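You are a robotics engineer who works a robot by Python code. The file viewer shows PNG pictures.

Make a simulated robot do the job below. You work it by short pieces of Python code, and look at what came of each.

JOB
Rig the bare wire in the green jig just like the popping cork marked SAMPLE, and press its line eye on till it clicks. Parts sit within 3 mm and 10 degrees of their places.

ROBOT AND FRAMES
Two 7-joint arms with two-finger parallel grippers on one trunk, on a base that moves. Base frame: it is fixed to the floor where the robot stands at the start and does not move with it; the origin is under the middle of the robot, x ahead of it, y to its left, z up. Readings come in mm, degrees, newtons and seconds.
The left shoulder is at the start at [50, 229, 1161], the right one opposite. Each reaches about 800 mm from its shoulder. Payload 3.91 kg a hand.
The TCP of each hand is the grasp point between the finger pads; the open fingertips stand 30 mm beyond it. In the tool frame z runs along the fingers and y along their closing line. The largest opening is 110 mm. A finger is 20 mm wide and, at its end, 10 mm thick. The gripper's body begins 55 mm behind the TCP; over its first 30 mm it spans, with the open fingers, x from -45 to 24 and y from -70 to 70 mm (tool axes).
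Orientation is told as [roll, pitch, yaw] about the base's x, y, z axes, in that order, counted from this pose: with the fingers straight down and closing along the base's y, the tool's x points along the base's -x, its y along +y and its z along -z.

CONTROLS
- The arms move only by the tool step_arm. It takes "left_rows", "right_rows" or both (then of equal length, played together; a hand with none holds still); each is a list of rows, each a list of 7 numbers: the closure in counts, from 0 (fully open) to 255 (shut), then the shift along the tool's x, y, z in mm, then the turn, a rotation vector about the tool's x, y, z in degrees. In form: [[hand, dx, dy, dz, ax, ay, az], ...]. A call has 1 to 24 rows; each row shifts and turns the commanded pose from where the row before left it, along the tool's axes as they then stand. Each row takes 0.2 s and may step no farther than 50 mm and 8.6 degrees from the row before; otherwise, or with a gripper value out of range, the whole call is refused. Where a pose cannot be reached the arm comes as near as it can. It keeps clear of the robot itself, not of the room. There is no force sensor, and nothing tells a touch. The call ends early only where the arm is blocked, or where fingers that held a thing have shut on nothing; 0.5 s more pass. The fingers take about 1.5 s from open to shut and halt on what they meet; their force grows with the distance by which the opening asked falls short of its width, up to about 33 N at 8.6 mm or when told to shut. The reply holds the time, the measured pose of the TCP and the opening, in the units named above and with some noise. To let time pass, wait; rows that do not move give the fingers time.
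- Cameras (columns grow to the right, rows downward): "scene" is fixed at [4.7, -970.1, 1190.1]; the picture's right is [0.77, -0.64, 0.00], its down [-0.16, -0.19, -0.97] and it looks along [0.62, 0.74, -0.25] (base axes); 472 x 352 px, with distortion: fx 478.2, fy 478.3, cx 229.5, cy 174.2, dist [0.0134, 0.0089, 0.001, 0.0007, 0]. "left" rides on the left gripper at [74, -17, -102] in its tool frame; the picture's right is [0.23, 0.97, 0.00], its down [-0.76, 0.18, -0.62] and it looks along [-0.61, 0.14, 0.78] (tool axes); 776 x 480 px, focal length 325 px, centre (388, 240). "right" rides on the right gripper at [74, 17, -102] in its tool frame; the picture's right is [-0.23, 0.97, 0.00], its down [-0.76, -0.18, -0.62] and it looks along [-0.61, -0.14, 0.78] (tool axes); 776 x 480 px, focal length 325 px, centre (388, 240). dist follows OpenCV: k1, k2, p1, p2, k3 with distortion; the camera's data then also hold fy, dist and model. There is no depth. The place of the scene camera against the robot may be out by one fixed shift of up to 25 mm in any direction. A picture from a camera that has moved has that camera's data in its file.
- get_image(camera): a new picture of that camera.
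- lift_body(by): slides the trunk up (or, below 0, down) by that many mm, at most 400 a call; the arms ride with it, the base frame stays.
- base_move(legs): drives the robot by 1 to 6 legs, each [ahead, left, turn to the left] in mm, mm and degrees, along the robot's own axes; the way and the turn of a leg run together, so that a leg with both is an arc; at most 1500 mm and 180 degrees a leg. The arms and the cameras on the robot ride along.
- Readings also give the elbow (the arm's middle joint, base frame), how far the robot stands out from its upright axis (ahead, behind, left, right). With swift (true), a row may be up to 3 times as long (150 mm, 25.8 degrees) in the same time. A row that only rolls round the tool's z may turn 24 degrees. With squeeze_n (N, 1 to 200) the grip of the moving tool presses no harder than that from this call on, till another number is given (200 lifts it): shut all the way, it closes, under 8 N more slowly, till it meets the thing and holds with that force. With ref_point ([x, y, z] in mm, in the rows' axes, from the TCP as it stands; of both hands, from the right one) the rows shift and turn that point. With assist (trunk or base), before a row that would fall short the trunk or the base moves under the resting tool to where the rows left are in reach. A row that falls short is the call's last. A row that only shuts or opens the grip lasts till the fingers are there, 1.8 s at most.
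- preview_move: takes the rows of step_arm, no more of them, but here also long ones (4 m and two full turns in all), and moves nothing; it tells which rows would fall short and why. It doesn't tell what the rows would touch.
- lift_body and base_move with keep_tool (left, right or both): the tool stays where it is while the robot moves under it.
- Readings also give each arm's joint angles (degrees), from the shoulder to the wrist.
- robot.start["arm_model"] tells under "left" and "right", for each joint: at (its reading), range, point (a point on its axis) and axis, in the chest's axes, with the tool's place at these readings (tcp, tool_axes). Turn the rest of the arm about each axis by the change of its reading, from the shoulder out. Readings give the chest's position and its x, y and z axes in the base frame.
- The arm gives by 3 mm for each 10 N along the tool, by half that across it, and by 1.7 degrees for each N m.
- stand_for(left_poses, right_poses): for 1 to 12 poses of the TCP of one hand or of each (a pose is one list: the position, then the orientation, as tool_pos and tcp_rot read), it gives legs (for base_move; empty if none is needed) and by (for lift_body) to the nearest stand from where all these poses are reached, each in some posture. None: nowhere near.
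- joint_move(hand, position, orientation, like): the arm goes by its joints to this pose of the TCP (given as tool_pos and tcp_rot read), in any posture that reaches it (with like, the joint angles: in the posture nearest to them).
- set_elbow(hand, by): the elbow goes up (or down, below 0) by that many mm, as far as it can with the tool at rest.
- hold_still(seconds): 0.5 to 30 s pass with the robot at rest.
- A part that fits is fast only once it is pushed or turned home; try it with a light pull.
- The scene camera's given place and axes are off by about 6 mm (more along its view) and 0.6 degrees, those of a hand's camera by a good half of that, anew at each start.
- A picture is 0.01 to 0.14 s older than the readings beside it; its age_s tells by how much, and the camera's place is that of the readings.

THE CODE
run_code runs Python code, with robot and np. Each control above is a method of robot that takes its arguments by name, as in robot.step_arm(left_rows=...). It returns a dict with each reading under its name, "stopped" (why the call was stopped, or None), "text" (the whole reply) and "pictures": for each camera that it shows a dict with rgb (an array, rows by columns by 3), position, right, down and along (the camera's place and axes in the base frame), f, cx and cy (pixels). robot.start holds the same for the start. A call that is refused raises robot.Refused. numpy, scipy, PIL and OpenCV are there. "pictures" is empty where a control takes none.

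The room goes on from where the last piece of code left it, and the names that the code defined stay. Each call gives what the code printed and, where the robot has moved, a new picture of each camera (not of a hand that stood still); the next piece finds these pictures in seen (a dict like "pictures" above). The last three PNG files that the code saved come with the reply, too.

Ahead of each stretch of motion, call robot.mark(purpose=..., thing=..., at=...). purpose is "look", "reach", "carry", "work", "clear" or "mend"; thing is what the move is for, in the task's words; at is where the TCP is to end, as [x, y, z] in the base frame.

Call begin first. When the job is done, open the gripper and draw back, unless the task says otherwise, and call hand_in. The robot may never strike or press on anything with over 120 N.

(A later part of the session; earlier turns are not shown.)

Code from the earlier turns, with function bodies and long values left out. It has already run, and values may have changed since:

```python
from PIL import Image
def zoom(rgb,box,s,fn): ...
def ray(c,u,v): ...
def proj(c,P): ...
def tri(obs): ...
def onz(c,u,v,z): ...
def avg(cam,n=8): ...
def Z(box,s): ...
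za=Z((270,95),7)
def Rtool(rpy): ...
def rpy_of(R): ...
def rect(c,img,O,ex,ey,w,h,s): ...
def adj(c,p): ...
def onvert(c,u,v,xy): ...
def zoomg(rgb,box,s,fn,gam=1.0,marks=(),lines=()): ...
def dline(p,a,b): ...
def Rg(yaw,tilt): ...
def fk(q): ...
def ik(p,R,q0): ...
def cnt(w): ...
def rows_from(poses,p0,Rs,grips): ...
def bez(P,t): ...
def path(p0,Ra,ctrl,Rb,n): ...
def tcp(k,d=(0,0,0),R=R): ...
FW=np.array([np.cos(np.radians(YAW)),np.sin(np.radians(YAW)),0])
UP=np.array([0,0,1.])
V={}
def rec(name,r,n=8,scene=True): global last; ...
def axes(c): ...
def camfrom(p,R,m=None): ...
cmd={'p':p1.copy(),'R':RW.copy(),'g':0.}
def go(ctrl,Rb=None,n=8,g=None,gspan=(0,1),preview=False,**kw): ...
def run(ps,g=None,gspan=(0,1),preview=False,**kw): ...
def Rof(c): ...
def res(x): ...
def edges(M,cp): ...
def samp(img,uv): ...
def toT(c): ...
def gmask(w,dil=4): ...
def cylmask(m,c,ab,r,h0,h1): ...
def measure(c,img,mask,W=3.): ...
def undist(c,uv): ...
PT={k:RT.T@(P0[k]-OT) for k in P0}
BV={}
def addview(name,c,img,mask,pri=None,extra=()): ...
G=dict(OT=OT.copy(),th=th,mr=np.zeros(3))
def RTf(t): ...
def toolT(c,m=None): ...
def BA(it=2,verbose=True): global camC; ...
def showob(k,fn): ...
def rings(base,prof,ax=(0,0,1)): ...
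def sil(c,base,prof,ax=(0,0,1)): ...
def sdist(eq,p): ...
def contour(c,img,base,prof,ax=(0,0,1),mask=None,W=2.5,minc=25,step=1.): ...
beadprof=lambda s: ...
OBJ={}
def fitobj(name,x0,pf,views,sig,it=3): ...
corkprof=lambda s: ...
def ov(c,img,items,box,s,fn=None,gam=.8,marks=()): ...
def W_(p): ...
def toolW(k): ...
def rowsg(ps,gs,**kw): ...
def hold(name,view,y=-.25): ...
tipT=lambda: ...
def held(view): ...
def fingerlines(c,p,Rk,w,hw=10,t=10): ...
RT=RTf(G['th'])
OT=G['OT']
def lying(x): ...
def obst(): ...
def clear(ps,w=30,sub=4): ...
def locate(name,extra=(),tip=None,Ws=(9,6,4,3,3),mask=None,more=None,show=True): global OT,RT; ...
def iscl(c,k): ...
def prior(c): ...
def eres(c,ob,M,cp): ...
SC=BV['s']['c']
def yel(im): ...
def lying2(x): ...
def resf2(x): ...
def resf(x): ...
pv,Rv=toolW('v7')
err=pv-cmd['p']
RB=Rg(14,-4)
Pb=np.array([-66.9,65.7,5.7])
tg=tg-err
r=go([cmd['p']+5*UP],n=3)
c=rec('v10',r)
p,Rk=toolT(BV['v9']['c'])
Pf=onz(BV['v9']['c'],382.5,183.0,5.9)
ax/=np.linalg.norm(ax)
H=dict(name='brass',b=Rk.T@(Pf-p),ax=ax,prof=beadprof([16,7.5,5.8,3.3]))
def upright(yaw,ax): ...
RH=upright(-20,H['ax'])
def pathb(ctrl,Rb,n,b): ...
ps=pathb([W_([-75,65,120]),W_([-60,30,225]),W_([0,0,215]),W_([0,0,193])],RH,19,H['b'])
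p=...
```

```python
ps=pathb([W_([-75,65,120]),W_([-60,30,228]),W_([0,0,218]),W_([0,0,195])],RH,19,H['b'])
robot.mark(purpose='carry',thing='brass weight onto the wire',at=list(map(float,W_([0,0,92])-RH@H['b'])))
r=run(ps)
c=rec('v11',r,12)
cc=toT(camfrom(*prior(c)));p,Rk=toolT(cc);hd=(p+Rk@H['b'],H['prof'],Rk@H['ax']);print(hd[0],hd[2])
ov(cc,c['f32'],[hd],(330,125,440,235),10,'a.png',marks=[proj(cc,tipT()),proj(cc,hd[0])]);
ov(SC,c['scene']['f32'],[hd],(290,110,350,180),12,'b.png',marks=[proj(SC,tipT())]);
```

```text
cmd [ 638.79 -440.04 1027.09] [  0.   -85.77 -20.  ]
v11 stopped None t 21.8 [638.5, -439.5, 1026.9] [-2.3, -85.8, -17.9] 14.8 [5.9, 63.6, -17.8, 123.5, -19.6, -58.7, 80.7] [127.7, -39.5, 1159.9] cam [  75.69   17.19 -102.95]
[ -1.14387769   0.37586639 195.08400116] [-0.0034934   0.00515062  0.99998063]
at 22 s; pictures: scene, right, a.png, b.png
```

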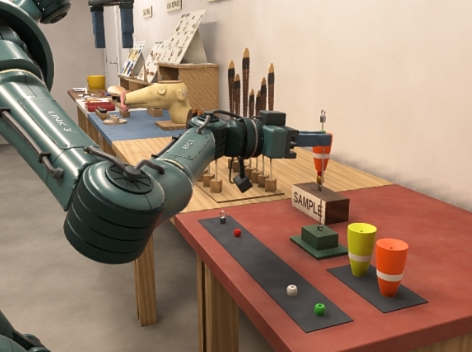

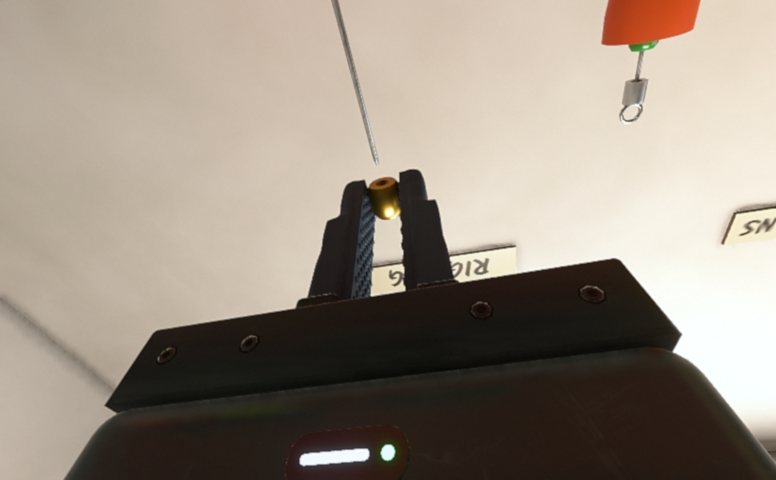

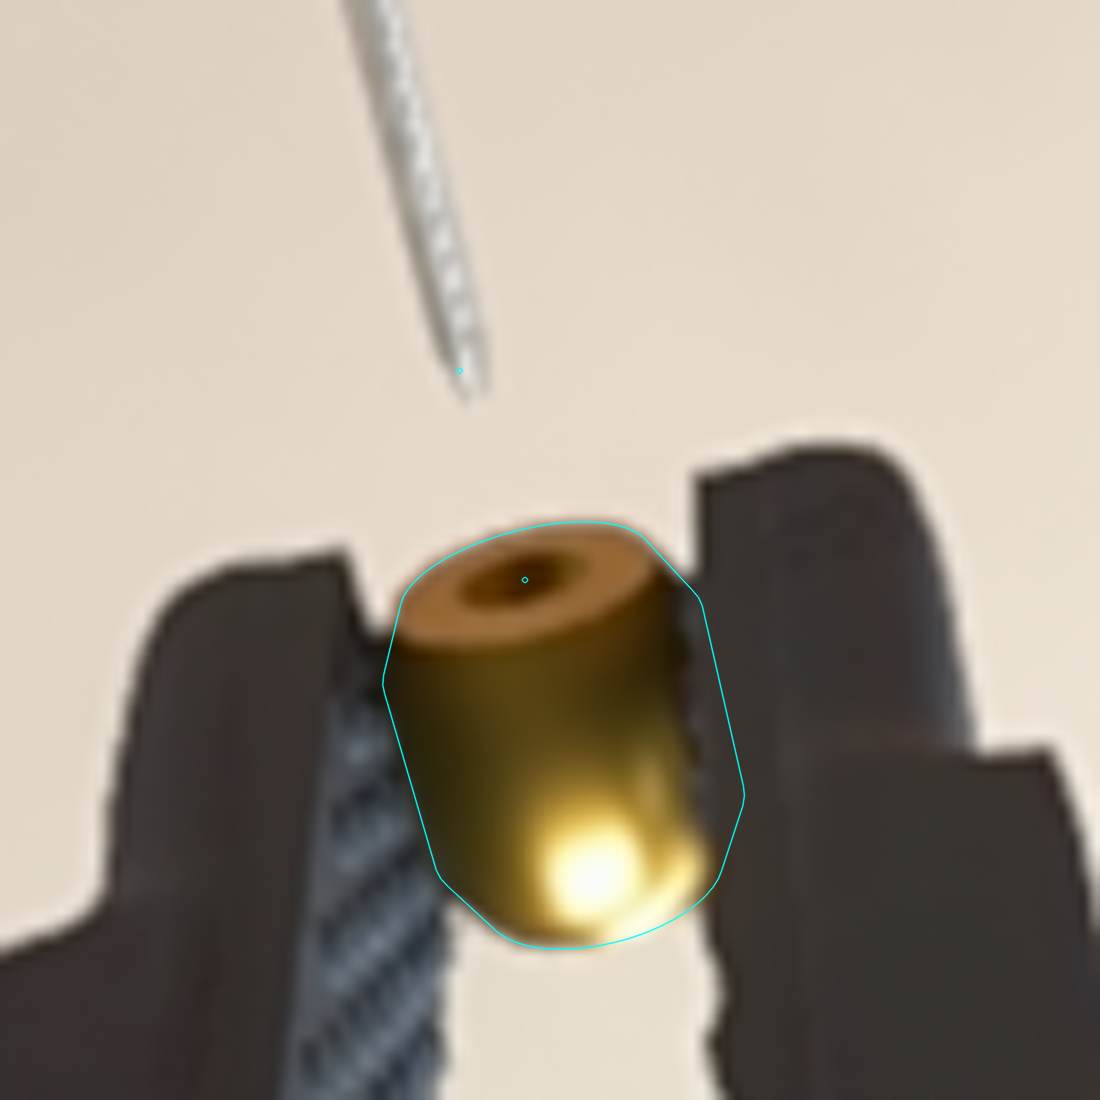

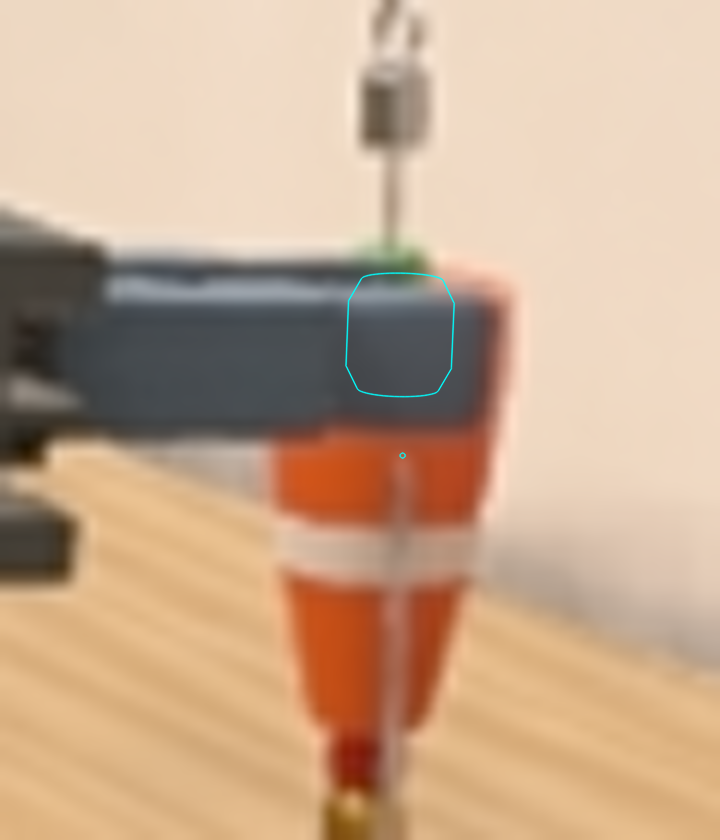

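```python
for k in('orange','yellow'): fitobj(k,OBJ[k]['x'],corkprof,['v1','v2','v5','s'],np.array([5,5,5,5]+[2.]*7),3)
for k in('red',): fitobj(k,OBJ[k]['x'],beadprof,['v2','v3','v7','v8','s'],np.array([5,5,5,3,2,2,2.]))
fitobj('green',OBJ['green']['x'],beadprof,['v1','v2','v3','s'],np.array([5,5,5,3,2,2,2.]))
Ps,e=tri([(SC,*za(369,192)),(BV['v5']['c'],520+241/3,741/3)]);print(Ps,e)
x0=OBJ['orange']['x'].copy();x0[:3]=[Ps[0],Ps[1],Ps[2]-104]
fitobj('sample',x0,corkprof,['v5','s'],np.array([5,5,5,.3]+[.2]*7),6)
so=OBJ['sample'];c=V['v11']
cc=toT(camfrom(*prior(c)))
mk=np.zeros((480,776),np.uint8);mk[36:,622:665]=1
oc=contour(cc,c['f32'],so['base'],so['prof'],mask=mk,W=5)
for _ in range(2):
    locate('v11',tip=np.array([377.2,164.6]),more=lambda cc:sdist(sil(cc,so['base'],so['prof'])[1],oc)/.2*.25)
    oc=contour(BV['v11']['c'],c['f32'],so['base'],so['prof'],mask=mk)
print(held('v11')[0]-tipT(),held('v11')[2])
cc=BV['v11']['c']
ov(cc,c['f32'],[(so['base'],so['prof'])],(590,0,710,130),8,'a.png',marks=[proj(cc,so['base']+[0,0,h]) for h in (90,95,100,104)])
zoomg(c['scene']['f32'],(300,120,345,160),20,'b.png',lines=fingerlines(SC,*toolT(cc),c['w']));
zoomg(c['f32'],(325,0,425,200),5,'c.png',lines=[proj(cc,np.array([tipT()+[0,0,-70],tipT()+[0,0,10]]))],marks=[proj(cc,held('v11')[0])]);
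```

```text
orange [  -0.16 -189.44    0.6    79.49   10.26   13.33   16.09   17.84   19.25   21.25   21.89] {'v1': (163, 0.01, 0.15), 'v2': (187, 0.0, 0.13), 'v5': (267, 0.03, 0.13), 's': (153, -0.0, 0.11)}
yellow [  -0.15 -119.61    0.62   79.88   10.31   13.47   16.19   18.56   19.67   21.68   22.06] {'v1': (174, -0.03, 0.11), 'v2': (84, -0.0, 0.13), 'v5': (275, 0.02, 0.09), 's': (143, -0.11, 0.2)}
red [-120.53  101.78    0.41   12.72    7.36    5.8     3.73] {'v2': (117, 0.03, 0.17), 'v3': (138, 0.01, 0.12), 'v7': (112, -0.03, 0.16), 'v8': (134, -0.06, 0.18), 's': (27, -0.12, 0.16)}
green [-124.01 -199.37    0.36   12.51    7.23    5.96    3.35] {'v1': (59, 0.1, 0.15), 'v2': (96, 0.06, 0.15), 'v3': (90, -0.06, 0.1), 's': (39, -0.04, 0.22)}
[ 99.14415635 159.32518123 201.70241839] [array([ 0. , -0.2]), array([-0.2, -0.4])]
sample [ 99.66 159.33  97.45  79.65  10.21  13.01  15.82  17.85  19.25  21.27  21.79] {'v5': (249, -0.01, 0.09), 's': (104, -0.09, 0.13)}
v11 vis tcp [ 637.41 -439.27 1025.74] [ -0.73 -85.96 -19.24] -prior [-0.42 -0.11 -1.35] [ 0.23 -0.06  0.26] -cmd [-1.38  0.76 -1.35] sd [0.44 0.38 0.39 0.07 0.12 0.11] {'wire': (8, 0.99)}
v11 vis tcp [ 637.46 -439.28 1025.75] [ -0.74 -85.94 -19.22] -prior [-0.37 -0.11 -1.33] [ 0.23 -0.05  0.27] -cmd [-1.33  0.76 -1.33] sd [0.44 0.37 0.39 0.07 0.12 0.11] {'wire': (13, 0.88)}
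[-1.25224357  0.60976708  8.45972162] [-0.00299688  0.00100395  0.99999501]
at 22 s; pictures: a.png, b.png, c.png
```

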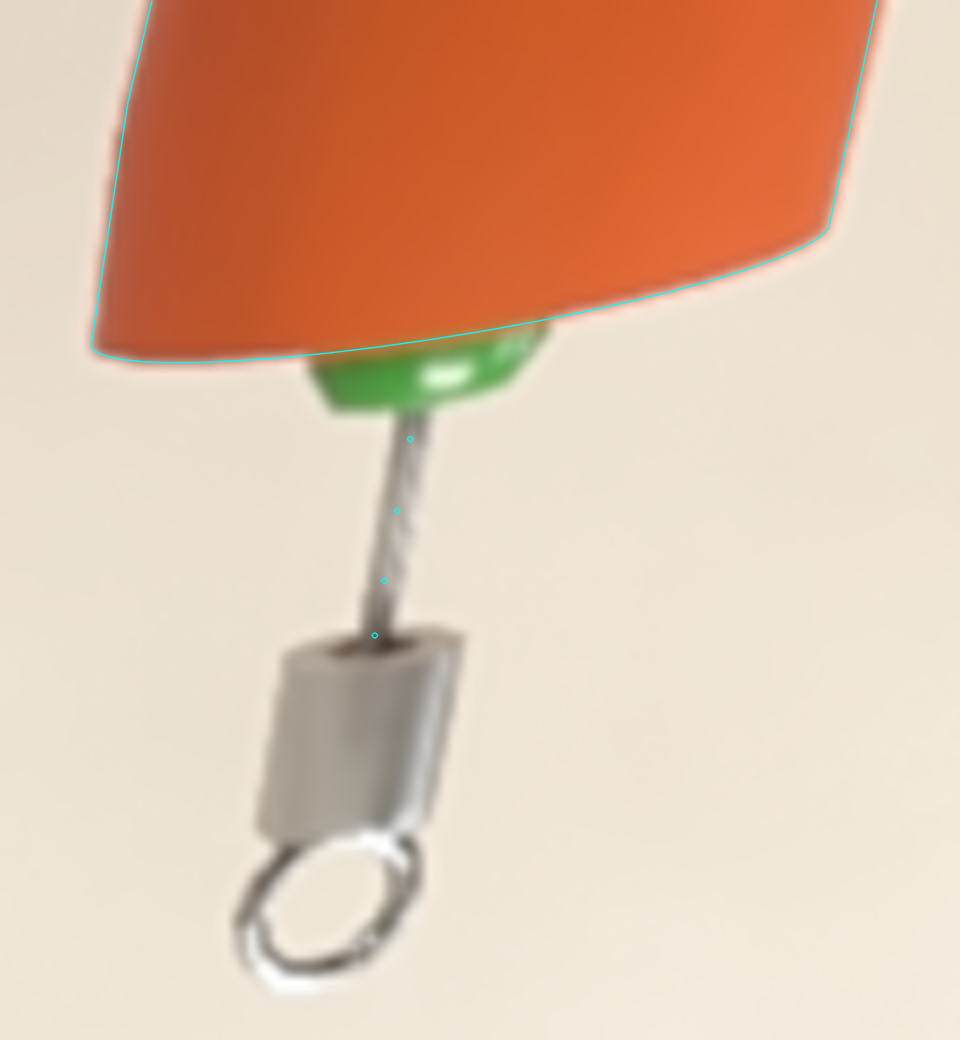

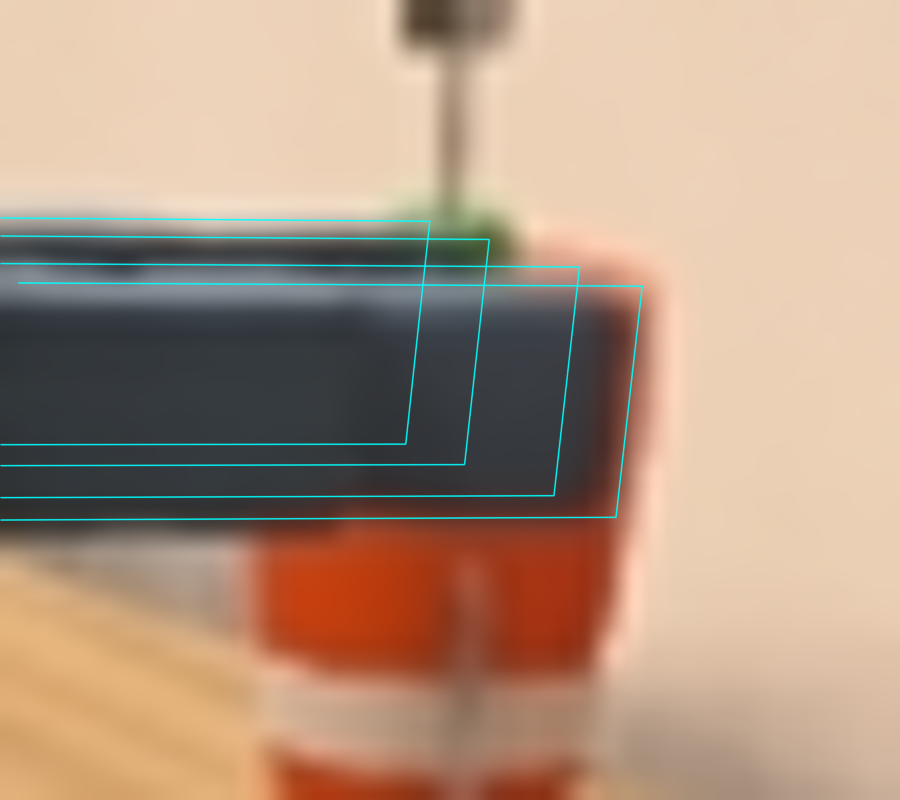

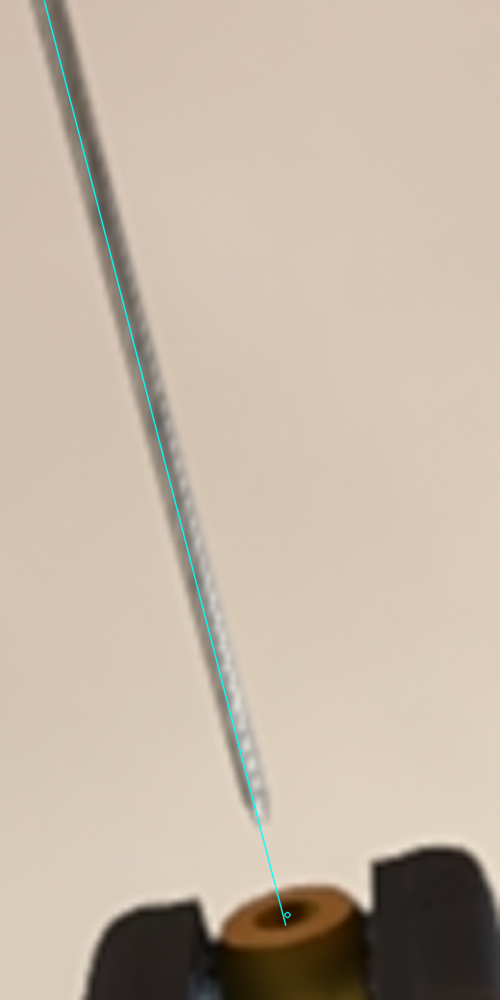

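```python
d=RT@np.array([1.2,-.45,0])
r=go([cmd['p']+d-2*UP,cmd['p']+d-5*UP,cmd['p']+d-9.7*UP],n=4)
c=rec('v12',r,12)
Image.fromarray(np.hstack([zoomg(V[k]['f32'],(355,150,420,225),12,None,.7) for k in('v11','v12')])).save('a.png')
```

```text
cmd [ 639.79 -440.84 1017.39] [  0.   -85.77 -20.  ]
v12 stopped None t 23.0 [638.0, -438.9, 1016.0] [-2.4, -85.9, -17.8] 14.8 [5.2, 62.6, -18.1, 122.6, -21.3, -57.9, 81.2] [127.6, -39.6, 1159.9] cam [  74.76   15.35 -102.35]
at 23 s; pictures: scene, right, a.png
```

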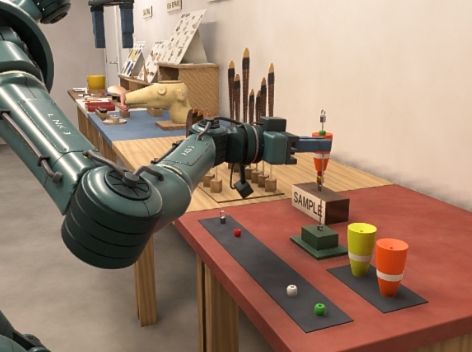

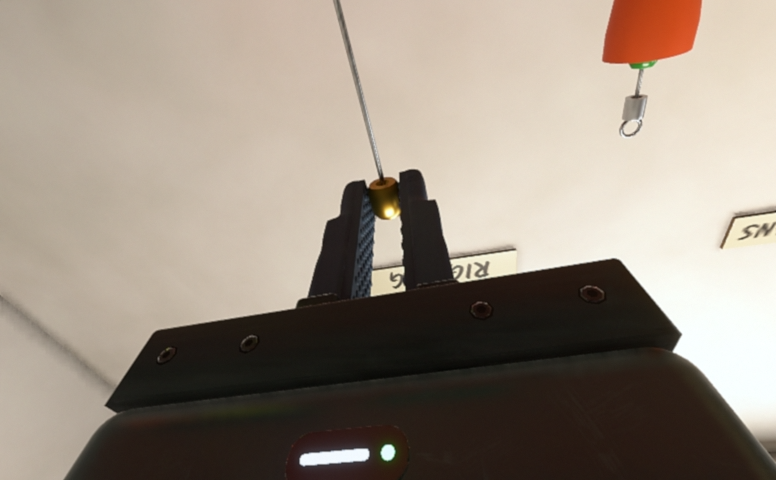

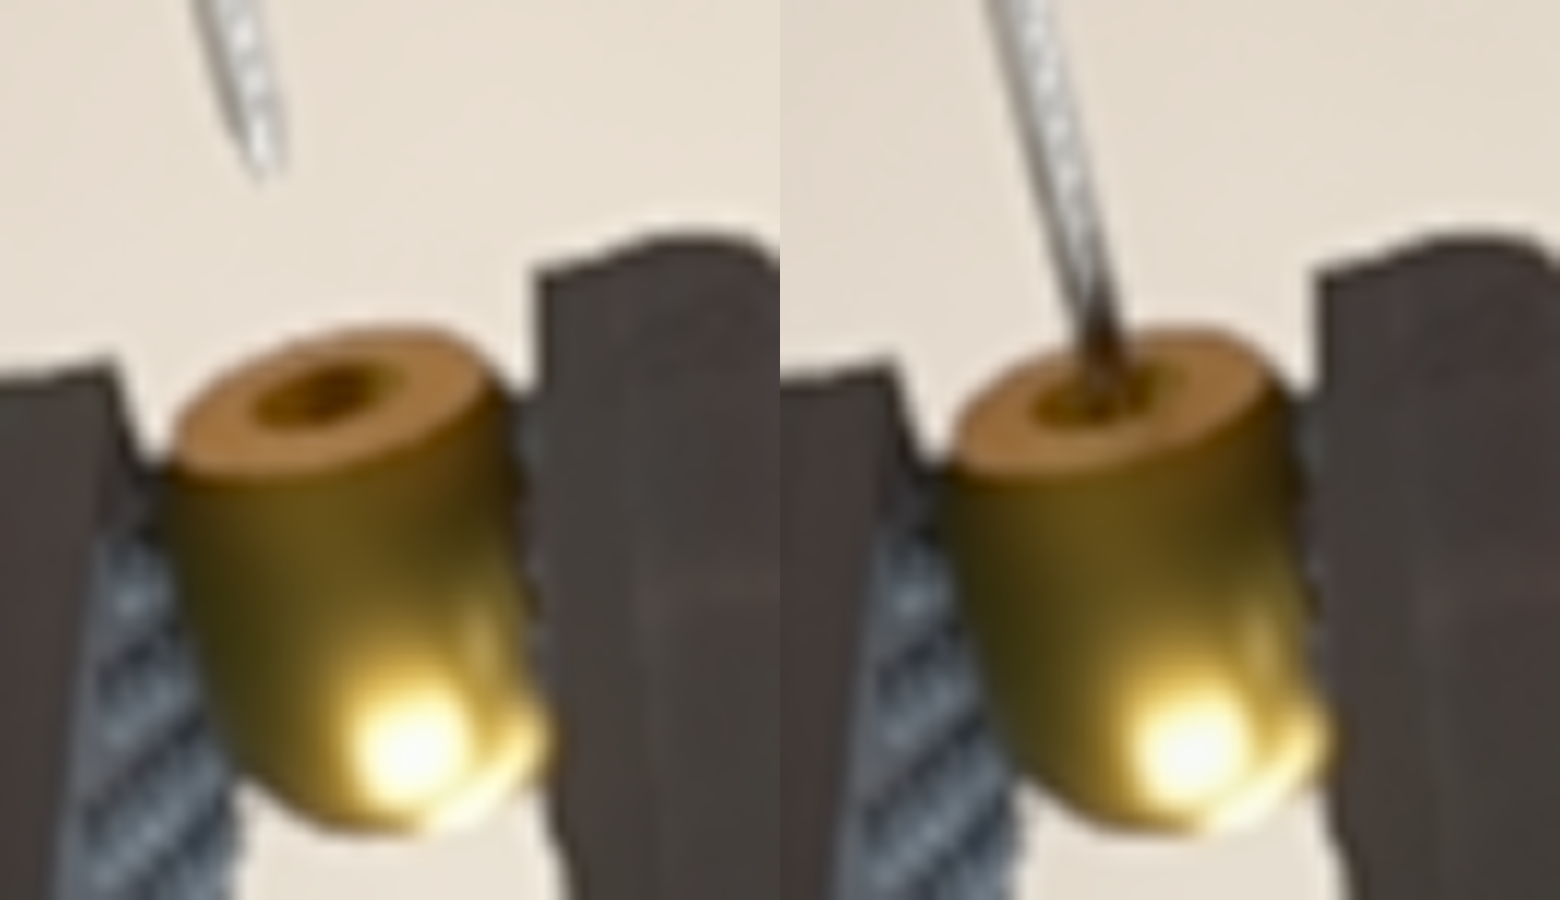

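```python
r=go([cmd['p']+RT@[.3,0,0]-4*UP],n=3)
c=rec('v13',r,12)
Image.fromarray(np.hstack([zoomg(V[k]['f32'],(355,150,420,225),12,None,.7) for k in('v12','v13')])).save('a.png')
```

```text
cmd [ 640.07 -440.93 1013.39] [  0.   -85.77 -20.  ]
v13 stopped None t 23.9 [640.2, -439.5, 1012.5] [-2.4, -85.9, -17.5] 14.8 [5.0, 62.2, -18.3, 122.2, -21.9, -57.5, 81.5] [127.6, -39.6, 1159.9] cam [  74.71   17.31 -104.59]
at 24 s; pictures: scene, right, a.png
```

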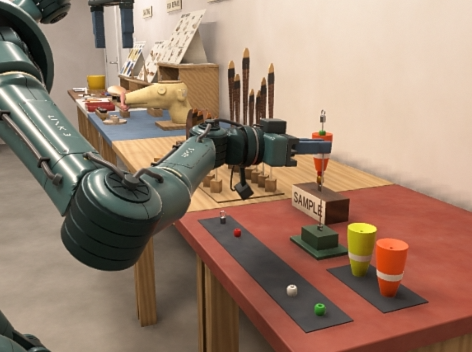

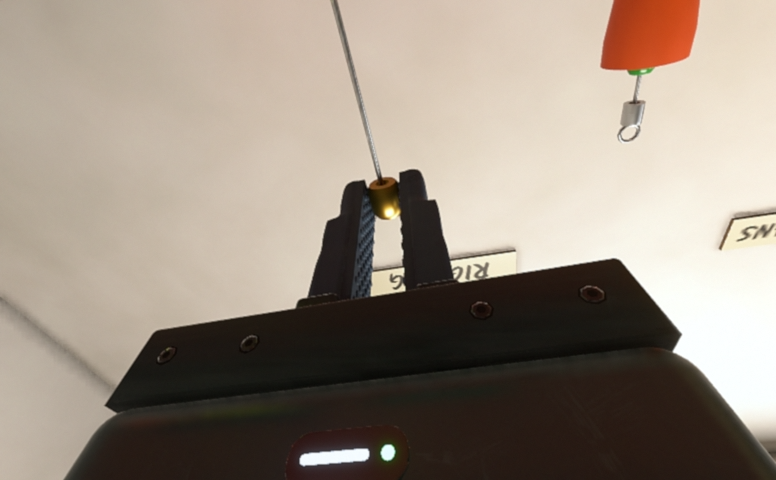

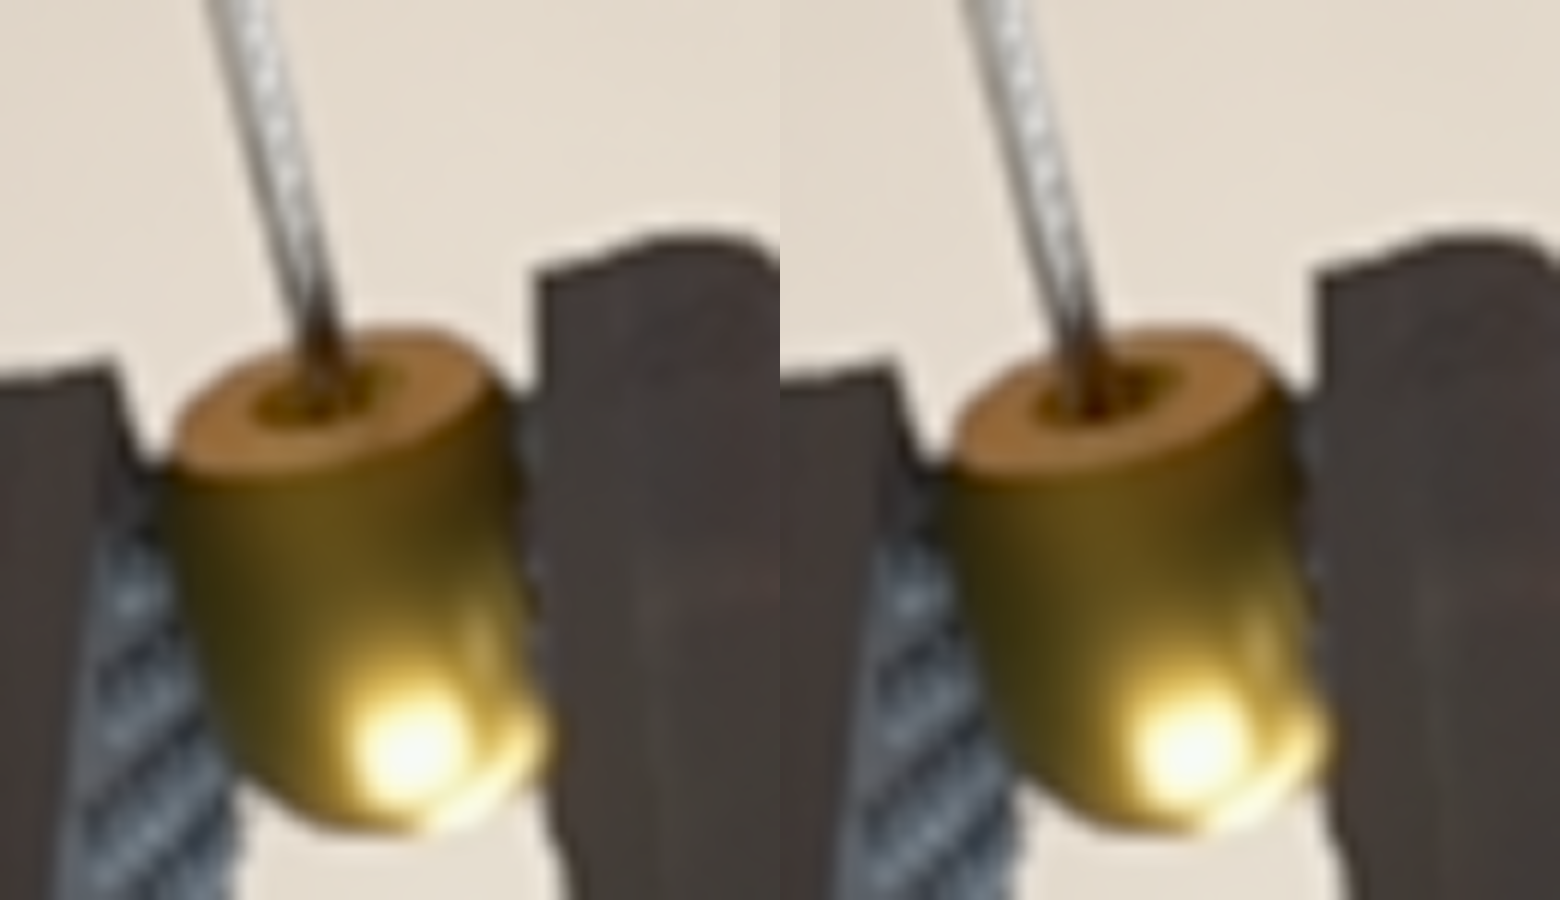

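```python
d=RT@np.array([0,-.5,0])
ps=path(cmd['p'],cmd['R'],[cmd['p']+d-30*UP,cmd['p']+d-86*UP],cmd['R'],9);clear(ps,15)
print((ps[-1][0]+RH@[97,17,-112]-OT)[2])
r=run(ps)
c=rec('v14',r,8)
zoomg(c['f32'],(330,120,450,300),6,'a.png',.7);
```

```text
{'wire': (-1, 'fing'), 'sample': (145, 'fing'), 'yellow': (69, 'lip'), 'jig': (62, 'fing'), 'block': (106, 'fing'), 'white': (95, 'wrist'), 'red': (48, 'cam'), 'eye': (114, 'body'), 'green': (141, 'body'), 'orange': (117, 'lip')}
17.23498418093618
cmd [ 639.92 -441.41  927.39] [  0.   -85.77 -20.  ]
v14 stopped None t 26.1 [639.2, -440.7, 926.5] [-2.8, -85.9, -17.4] 14.8 [-0.5, 53.6, -21.4, 112.1, -38.9, -50.4, 90.6] [127.6, -39.6, 1160.6] cam [  73.76   16.37 -104.07]
at 26 s; pictures: scene, right, a.png
```

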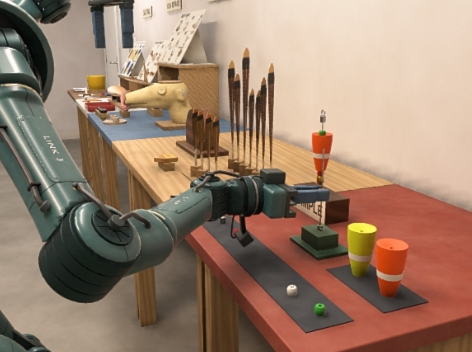

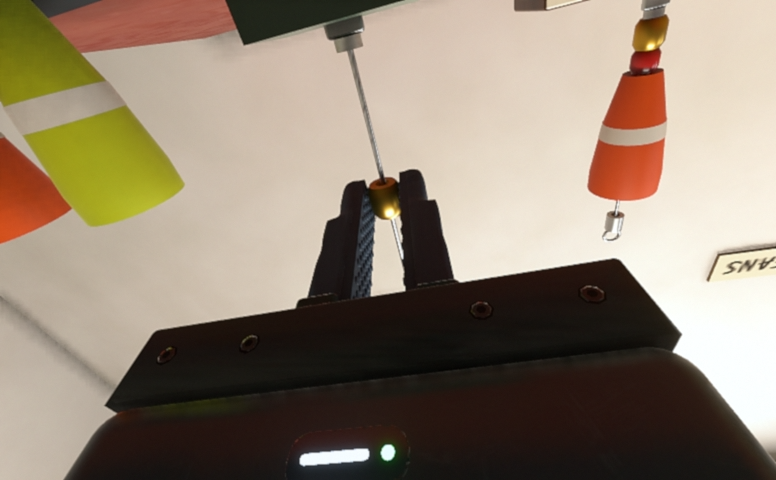

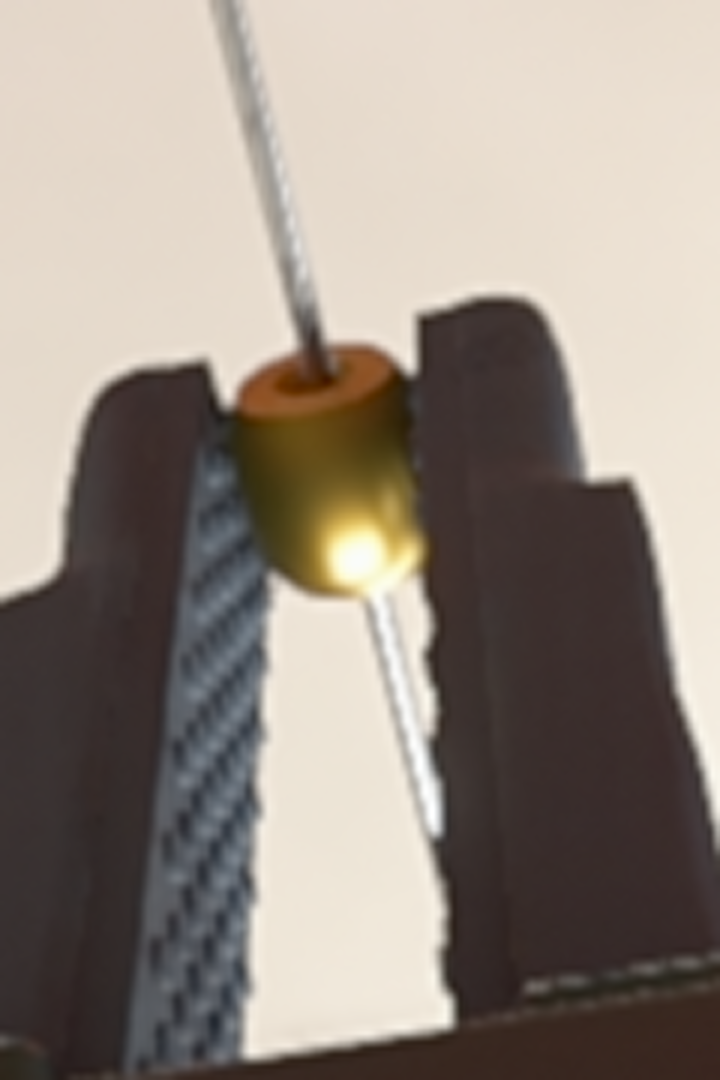

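```python
zoomg(V['v14']['f32'],(570,0,690,250),5,'a.png',.8);
GB=np.array([0,0,30.])
for yaw in(-20,0,15):
    RD=Rg(yaw,0)
    b0=cmd['p']+cmd['R']@GB;e=W_(np.r_[OBJ['red']['base'][:2],20])
    ps=pathb([b0-85*FW+8*UP,e+70*UP,e],RD,19,GB);clear(ps,28)
    print(min((p+R_@[97,17,-112]-OT)[2] for p,R_ in ps))
    more=[(W_(q)-RD@GB,RD) for q in([-120,102,0],[-110,90,190],[0,0,200],[0,0,115],[0,0,200],[0,-189,110],[0,-189,50],[0,-189,200],[0,0,255],[0,0,120],[0,0,200],[-124,-199,100],[-124,-199,0],[-124,-199,150],[0,0,200],[-120,180,100],[-120,180,0])]
    print(yaw,end=' ');run(ps,preview=True);run(ps[2::4]+more,preview=True)
```

```text
{'wire': (-1, 'fing'), 'sample': (140, 'fing'), 'yellow': (69, 'fing2'), 'jig': (62, 'fing'), 'block': (102, 'fing'), 'white': (95, 'wrist'), 'red': (4, 'fing'), 'eye': (44, 'fing'), 'green': (141, 'body'), 'orange': (117, 'lip')}
18.917670434979527
-20 every row is in reach
every row is in reach
{'wire': (-1, 'fing'), 'sample': (141, 'fing'), 'yellow': (69, 'fing2'), 'jig': (62, 'fing'), 'block': (102, 'fing'), 'white': (95, 'wrist'), 'red': (4, 'fing'), 'eye': (42, 'fing'), 'green': (141, 'body'), 'orange': (117, 'lip')}
18.87116835049767
0 every row is in reach
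every row is in reach
{'wire': (-1, 'fing'), 'sample': (141, 'fing'), 'yellow': (69, 'fing2'), 'jig': (62, 'fing'), 'block': (102, 'fing'), 'white': (95, 'wrist'), 'red': (4, 'fing'), 'eye': (43, 'fing'), 'green': (141, 'body'), 'orange': (117, 'lip')}
18.81469949940356
15 every row is in reach
every row is in reach
at 26 s; pictures: scene, a.png
```

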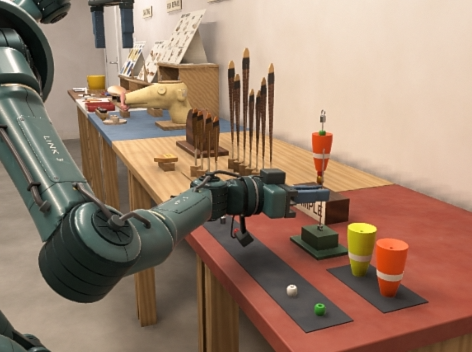

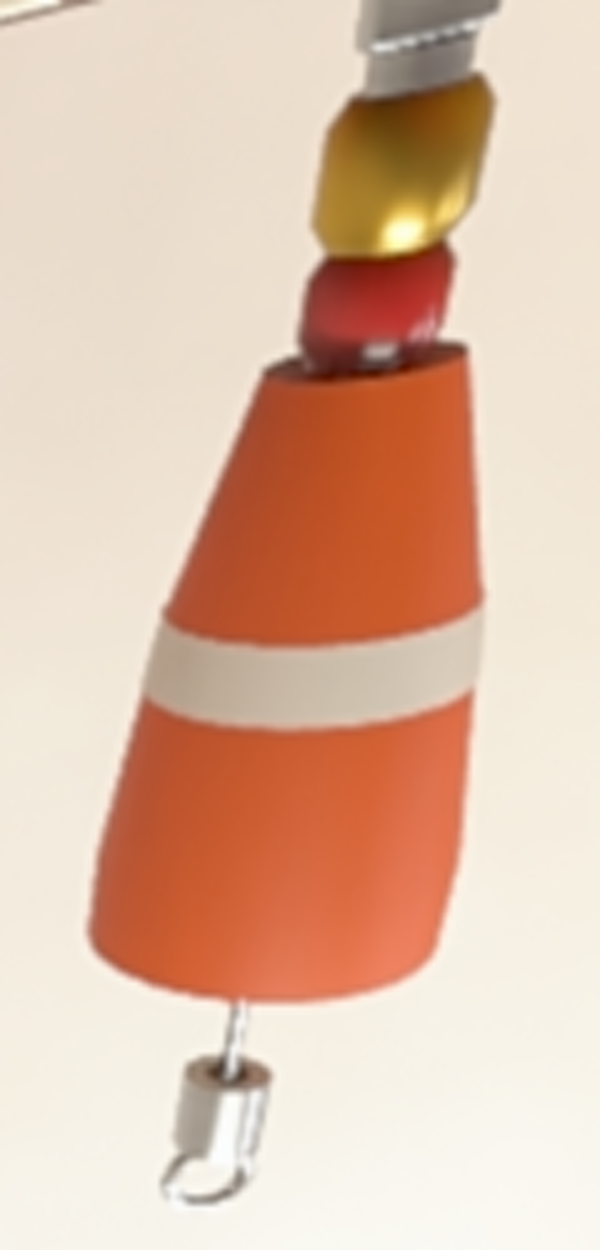

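```python
robot.mark(purpose='clear',thing='brass weight',at=list(map(float,cmd['p'])))
r=rowsg([(cmd['p'],cmd['R'])],[cnt(28)])
c=rec('v15',r)
RD=Rg(0,0);b0=cmd['p']+cmd['R']@GB;e=W_(np.r_[OBJ['red']['base'][:2],20])
ps=pathb([b0-85*FW+8*UP,e+70*UP,e],RD,17,GB)
robot.mark(purpose='reach',thing='red bead',at=list(map(float,e+10*UP)))
r=run(ps)
PT['brass']=np.array([0,0,0.])
c=rec('v16',r);locate('v16',extra=[([0,0],10,30,60)])
zoomg(V['v15']['f32'],(290,0,440,120),7,'a.png',.8);
ov(BV['v16']['c'],c['f32'],[(OBJ['red']['base'],OBJ['red']['prof'])],(335,135,435,235),9,'b.png');
```

```text
cmd [ 639.92 -441.41  927.39] [  0.   -85.77 -20.  ]
v15 stopped None t 26.6 [639.2, -440.7, 926.5] [-2.7, -85.8, -17.3] 28.3 [-0.5, 53.6, -21.4, 112.1, -39.0, -50.4, 90.7] [127.6, -39.6, 1160.6] cam [  73.94   16.75 -103.89]
cmd [ 578.97 -313.82  871.68] [0. 0. 0.]
v16 stopped None t 30.3 [580.5, -313.6, 871.6] [-0.1, -0.1, -0.2] 28.3 [40.9, 45.6, -41.2, 101.9, 59.7, -104.1, 38.4] [127.6, -39.5, 1160.4] cam [  75.18   17.26 -101.96]
v16 vis tcp [ 579.24 -313.37  872.41] [-0.11 -0.26 -0.05] -prior [-1.4   0.01  0.76] [-0.14 -0.25  0.11] -cmd [0.27 0.45 0.73] sd [0.15 0.24 0.14 0.05 0.06 0.02] {'m1F': (425, 0.07), 'm1B': (258, -0.18), 'm1L': (94, -0.04), 'm2F': (55, 0.07), 'm2B': (38, -0.13), 'm2L': (54, 0.21), 'pR': (31, -0.29), 'bBF': (33, 0.1), 'bVR': (4, 0.11)}
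at 30 s; pictures: scene, right, a.png, b.png
```

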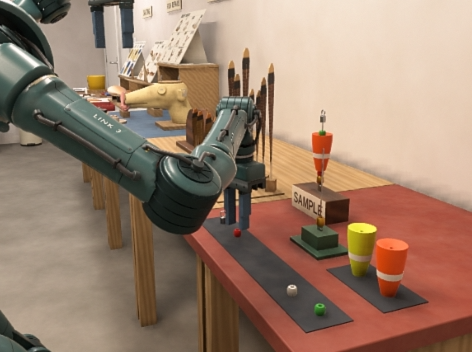

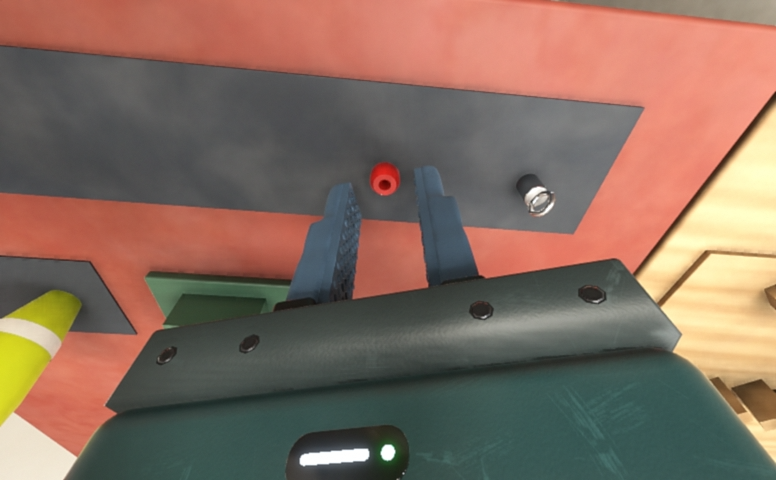

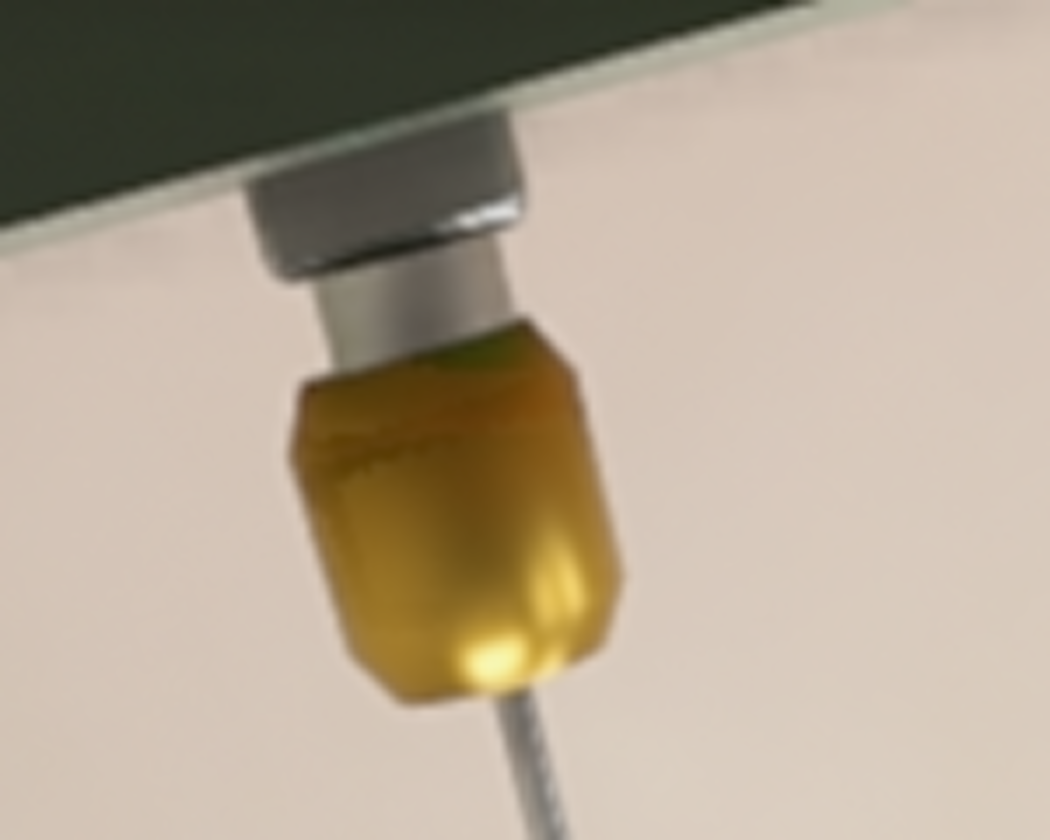

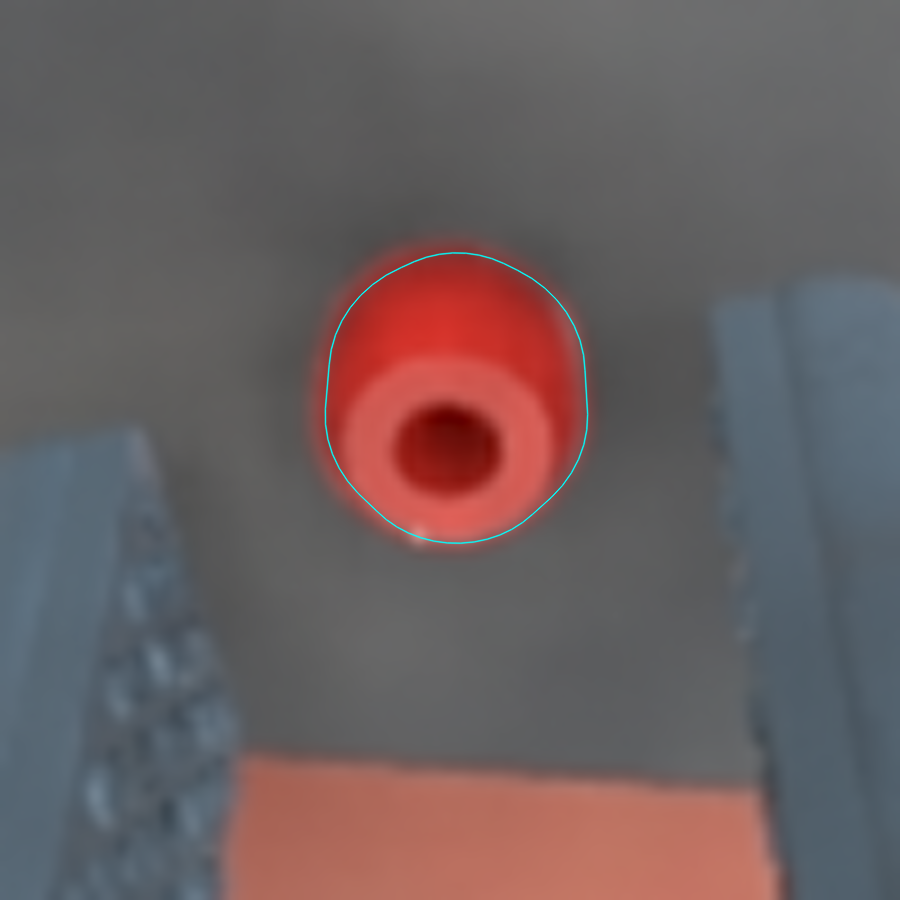

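```python
OLD={}
def shelve(*ks):
    for k in ks:
        if k in BV: OLD[k]=BV.pop(k)
shelve('v9','v10','v11')
for k in('v8','v16'): BV[k]['pri']=prior(V[k])
BA(2)
SC=BV['s']['c'];RT=RTf(G['th']);OT=G['OT']
fitobj('red',OBJ['red']['x'],beadprof,['v2','v3','v7','v8','v16','s'],np.array([5,5,5,3,2,2,2.]))
Ph=onz(BV['v16']['c'],335+447/9,135+449/9,13);print(Ph)
pv,Rv=toolW('v16');err=pv+Rv@GB-cmd['p']-cmd['R']@GB;print(err)
tg=W_(np.r_[Ph[:2],.6])-RD@GB-err
r=go([tg+8*UP,tg],n=4,g=cnt(23))
c=rec('v17',r);locate('v17',extra=[([0,0],10,30,60)])
p,Rk=toolT(BV['v17']['c']);print('bead in tool',Rk.T@(Ph-[0,0,6.5]-p),'tip h',(p+Rk@GB)[2])
zoomg(c['f32'],(345,160,425,240),10,'a.png',marks=[proj(BV['v17']['c'],Ph)]);
```

```text
cost 167.0 {'m1a0': -164.43, 'm1a1': -89.56, 'm1b0': -229.68, 'm1b1': 218.84, 'm2a0': -39.59, 'm2a1': 40.15, 'm2b0': -229.58, 'm2b1': -85.24, 'tm': 1.41, 'pa': 34.07, 'pb': 49.36, 'ph': 6.29, 'ba': 21.92, 'bb': 28.06, 'bh': 32.22, 'la': 70.08, 'lb0': 90.38, 'lb1': 228.51, 'lh0': -0.15, 'lh1': 50.05, 'wa': -0.32, 'wb': -0.37, 'wa0': -0.07, 'wb0': -0.26, 'wh': 185.38, 'eb': -0.2, 'eb2': -0.02} [ 662.01 -448.24  821.48] -18.27 [ 2.84  1.67 -3.62  0.01  0.1  -0.1   9.46]
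v0 448 0.074 [ 300.83 -338.95 1163.5 ] [ 0.59 -0.03 -0.07] [-0.05 -0.12  0.05]
v1 907 0.088 [ 437.47 -363.   1050.7 ] [-0.86 -0.05 -0.73] [-0.02  0.16 -0.09]
v2 1251 0.054 [ 521.06 -392.36  896.27] [ 0.5  -0.02 -0.14] [-0.03  0.    0.01]
s 425 0.092
v3 829 0.086 [ 540.32 -400.52  854.09] [ 0.44  0.01 -0.01] [ 0.08  0.04 -0.03]
v5 726 0.087 [ 576.84 -415.31 1020.99] [-0.77  0.95  0.6 ] [-0.03 -0.08  0.02]
v7 1120 0.078 [ 620.09 -364.68  873.85] [ 1.2  -0.8   0.07] [-0.03 -0.   -0.  ]
v8 1002 0.069 [ 620.98 -364.57  851.45] [ 0.16 -0.66 -0.39] [-0.04  0.07 -0.02]
v16 991 0.086 [ 579.62 -313.22  872.43] [-1.01  0.16  0.78] [-0.12 -0.16  0.07]
red [-120.76  101.69    0.6    12.53    7.37    5.97    4.05] {'v2': (118, 0.02, 0.16), 'v3': (138, 0.05, 0.17), 'v7': (111, -0.06, 0.13), 'v8': (133, -0.06, 0.16), 'v16': (98, 0.02, 0.11), 's': (27, -0.13, 0.17)}
[-120.68743023  101.38078803   13.        ]
[0.74499445 0.55556851 0.74788298]
cmd [ 578.44 -314.7   851.34] [0. 0. 0.]
v17 stopped None t 31.6 [577.3, -313.1, 851.6] [-0.1, -0.1, -0.2] 22.7 [38.8, 45.6, -41.9, 101.0, 58.2, -101.4, 37.6] [127.5, -39.4, 1160.4] cam [  74.98   15.96 -101.26]
v17 vis tcp [ 577.82 -314.24  852.34] [ 0.03 -0.09 -0.08] -prior [ 0.23 -0.72  0.99] [ 0.03 -0.02  0.03] -cmd [-0.61  0.46  1.  ] sd [0.12 0.26 0.12 0.05 0.06 0.03] {'m1F': (446, 0.06), 'm1B': (232, -0.18), 'm1L': (90, -0.02), 'm2F': (42, -0.0), 'm2B': (40, -0.07), 'm2L': (57, 0.14), 'pR': (20, -0.12), 'bBF': (8, 0.21)}
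bead in tool [-1.31882144  0.08197035 24.35428943] tip h 0.8521388714605926
at 32 s; pictures: scene, right, a.png
```

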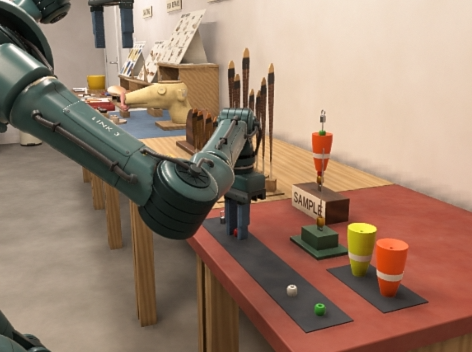

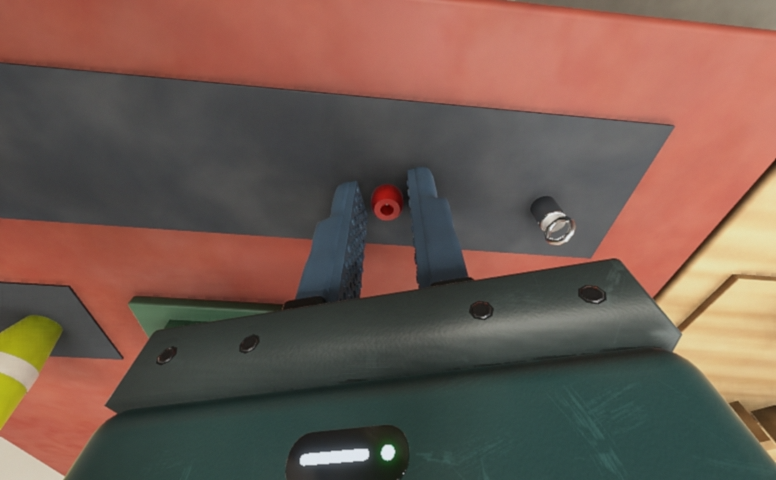

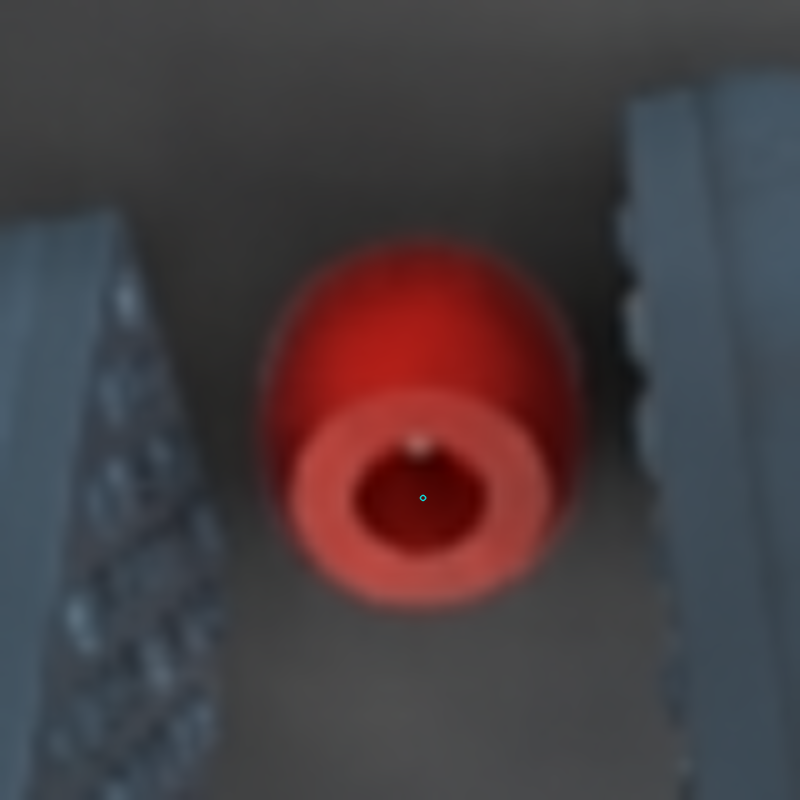

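```python
EX=[([0,0],10,30,60)]
r=rowsg([(cmd['p'],cmd['R'])],[255],squeeze_n=10)
c=rec('v18',r);locate('v18',extra=EX,show=False)
robot.mark(purpose='carry',thing='red bead onto the wire',at=list(map(float,W_([0,0,145]))))
r=go([cmd['p']+5*UP],n=2)
c=rec('v19',r)
Image.fromarray(np.hstack([zoomg(V[k]['f32'],(362,175,412,230),10,None,.8) for k in('v17','v18','v19')])).save('a.png')
```

```text
cmd [ 578.44 -314.7   851.34] [0. 0. 0.]
v18 stopped None t 32.8 [577.3, -313.1, 851.6] [-0.1, -0.1, -0.2] 13.5 [38.8, 45.6, -41.9, 101.0, 58.2, -101.4, 37.6] [128.2, -39.4, 1160.0] cam [  75.08   15.96 -101.26]
v18 vis tcp [ 577.82 -314.22  852.33] [ 0.03 -0.1  -0.06] -prior [ 0.26 -0.7   0.98] [ 0.04 -0.02  0.03] -cmd [-0.62  0.48  1.  ] sd [0.12 0.25 0.12 0.05 0.06 0.03] 
cmd [ 578.44 -314.7   856.34] [0. 0. 0.]
v19 stopped None t 33.7 [578.0, -313.6, 854.4] [-0.1, -0.1, -0.2] 13.4 [39.1, 45.6, -41.8, 101.3, 58.4, -101.8, 37.9] [128.4, -39.5, 1160.0] cam [  76.88   17.15 -102.86]
at 34 s; pictures: scene, right, a.png
```

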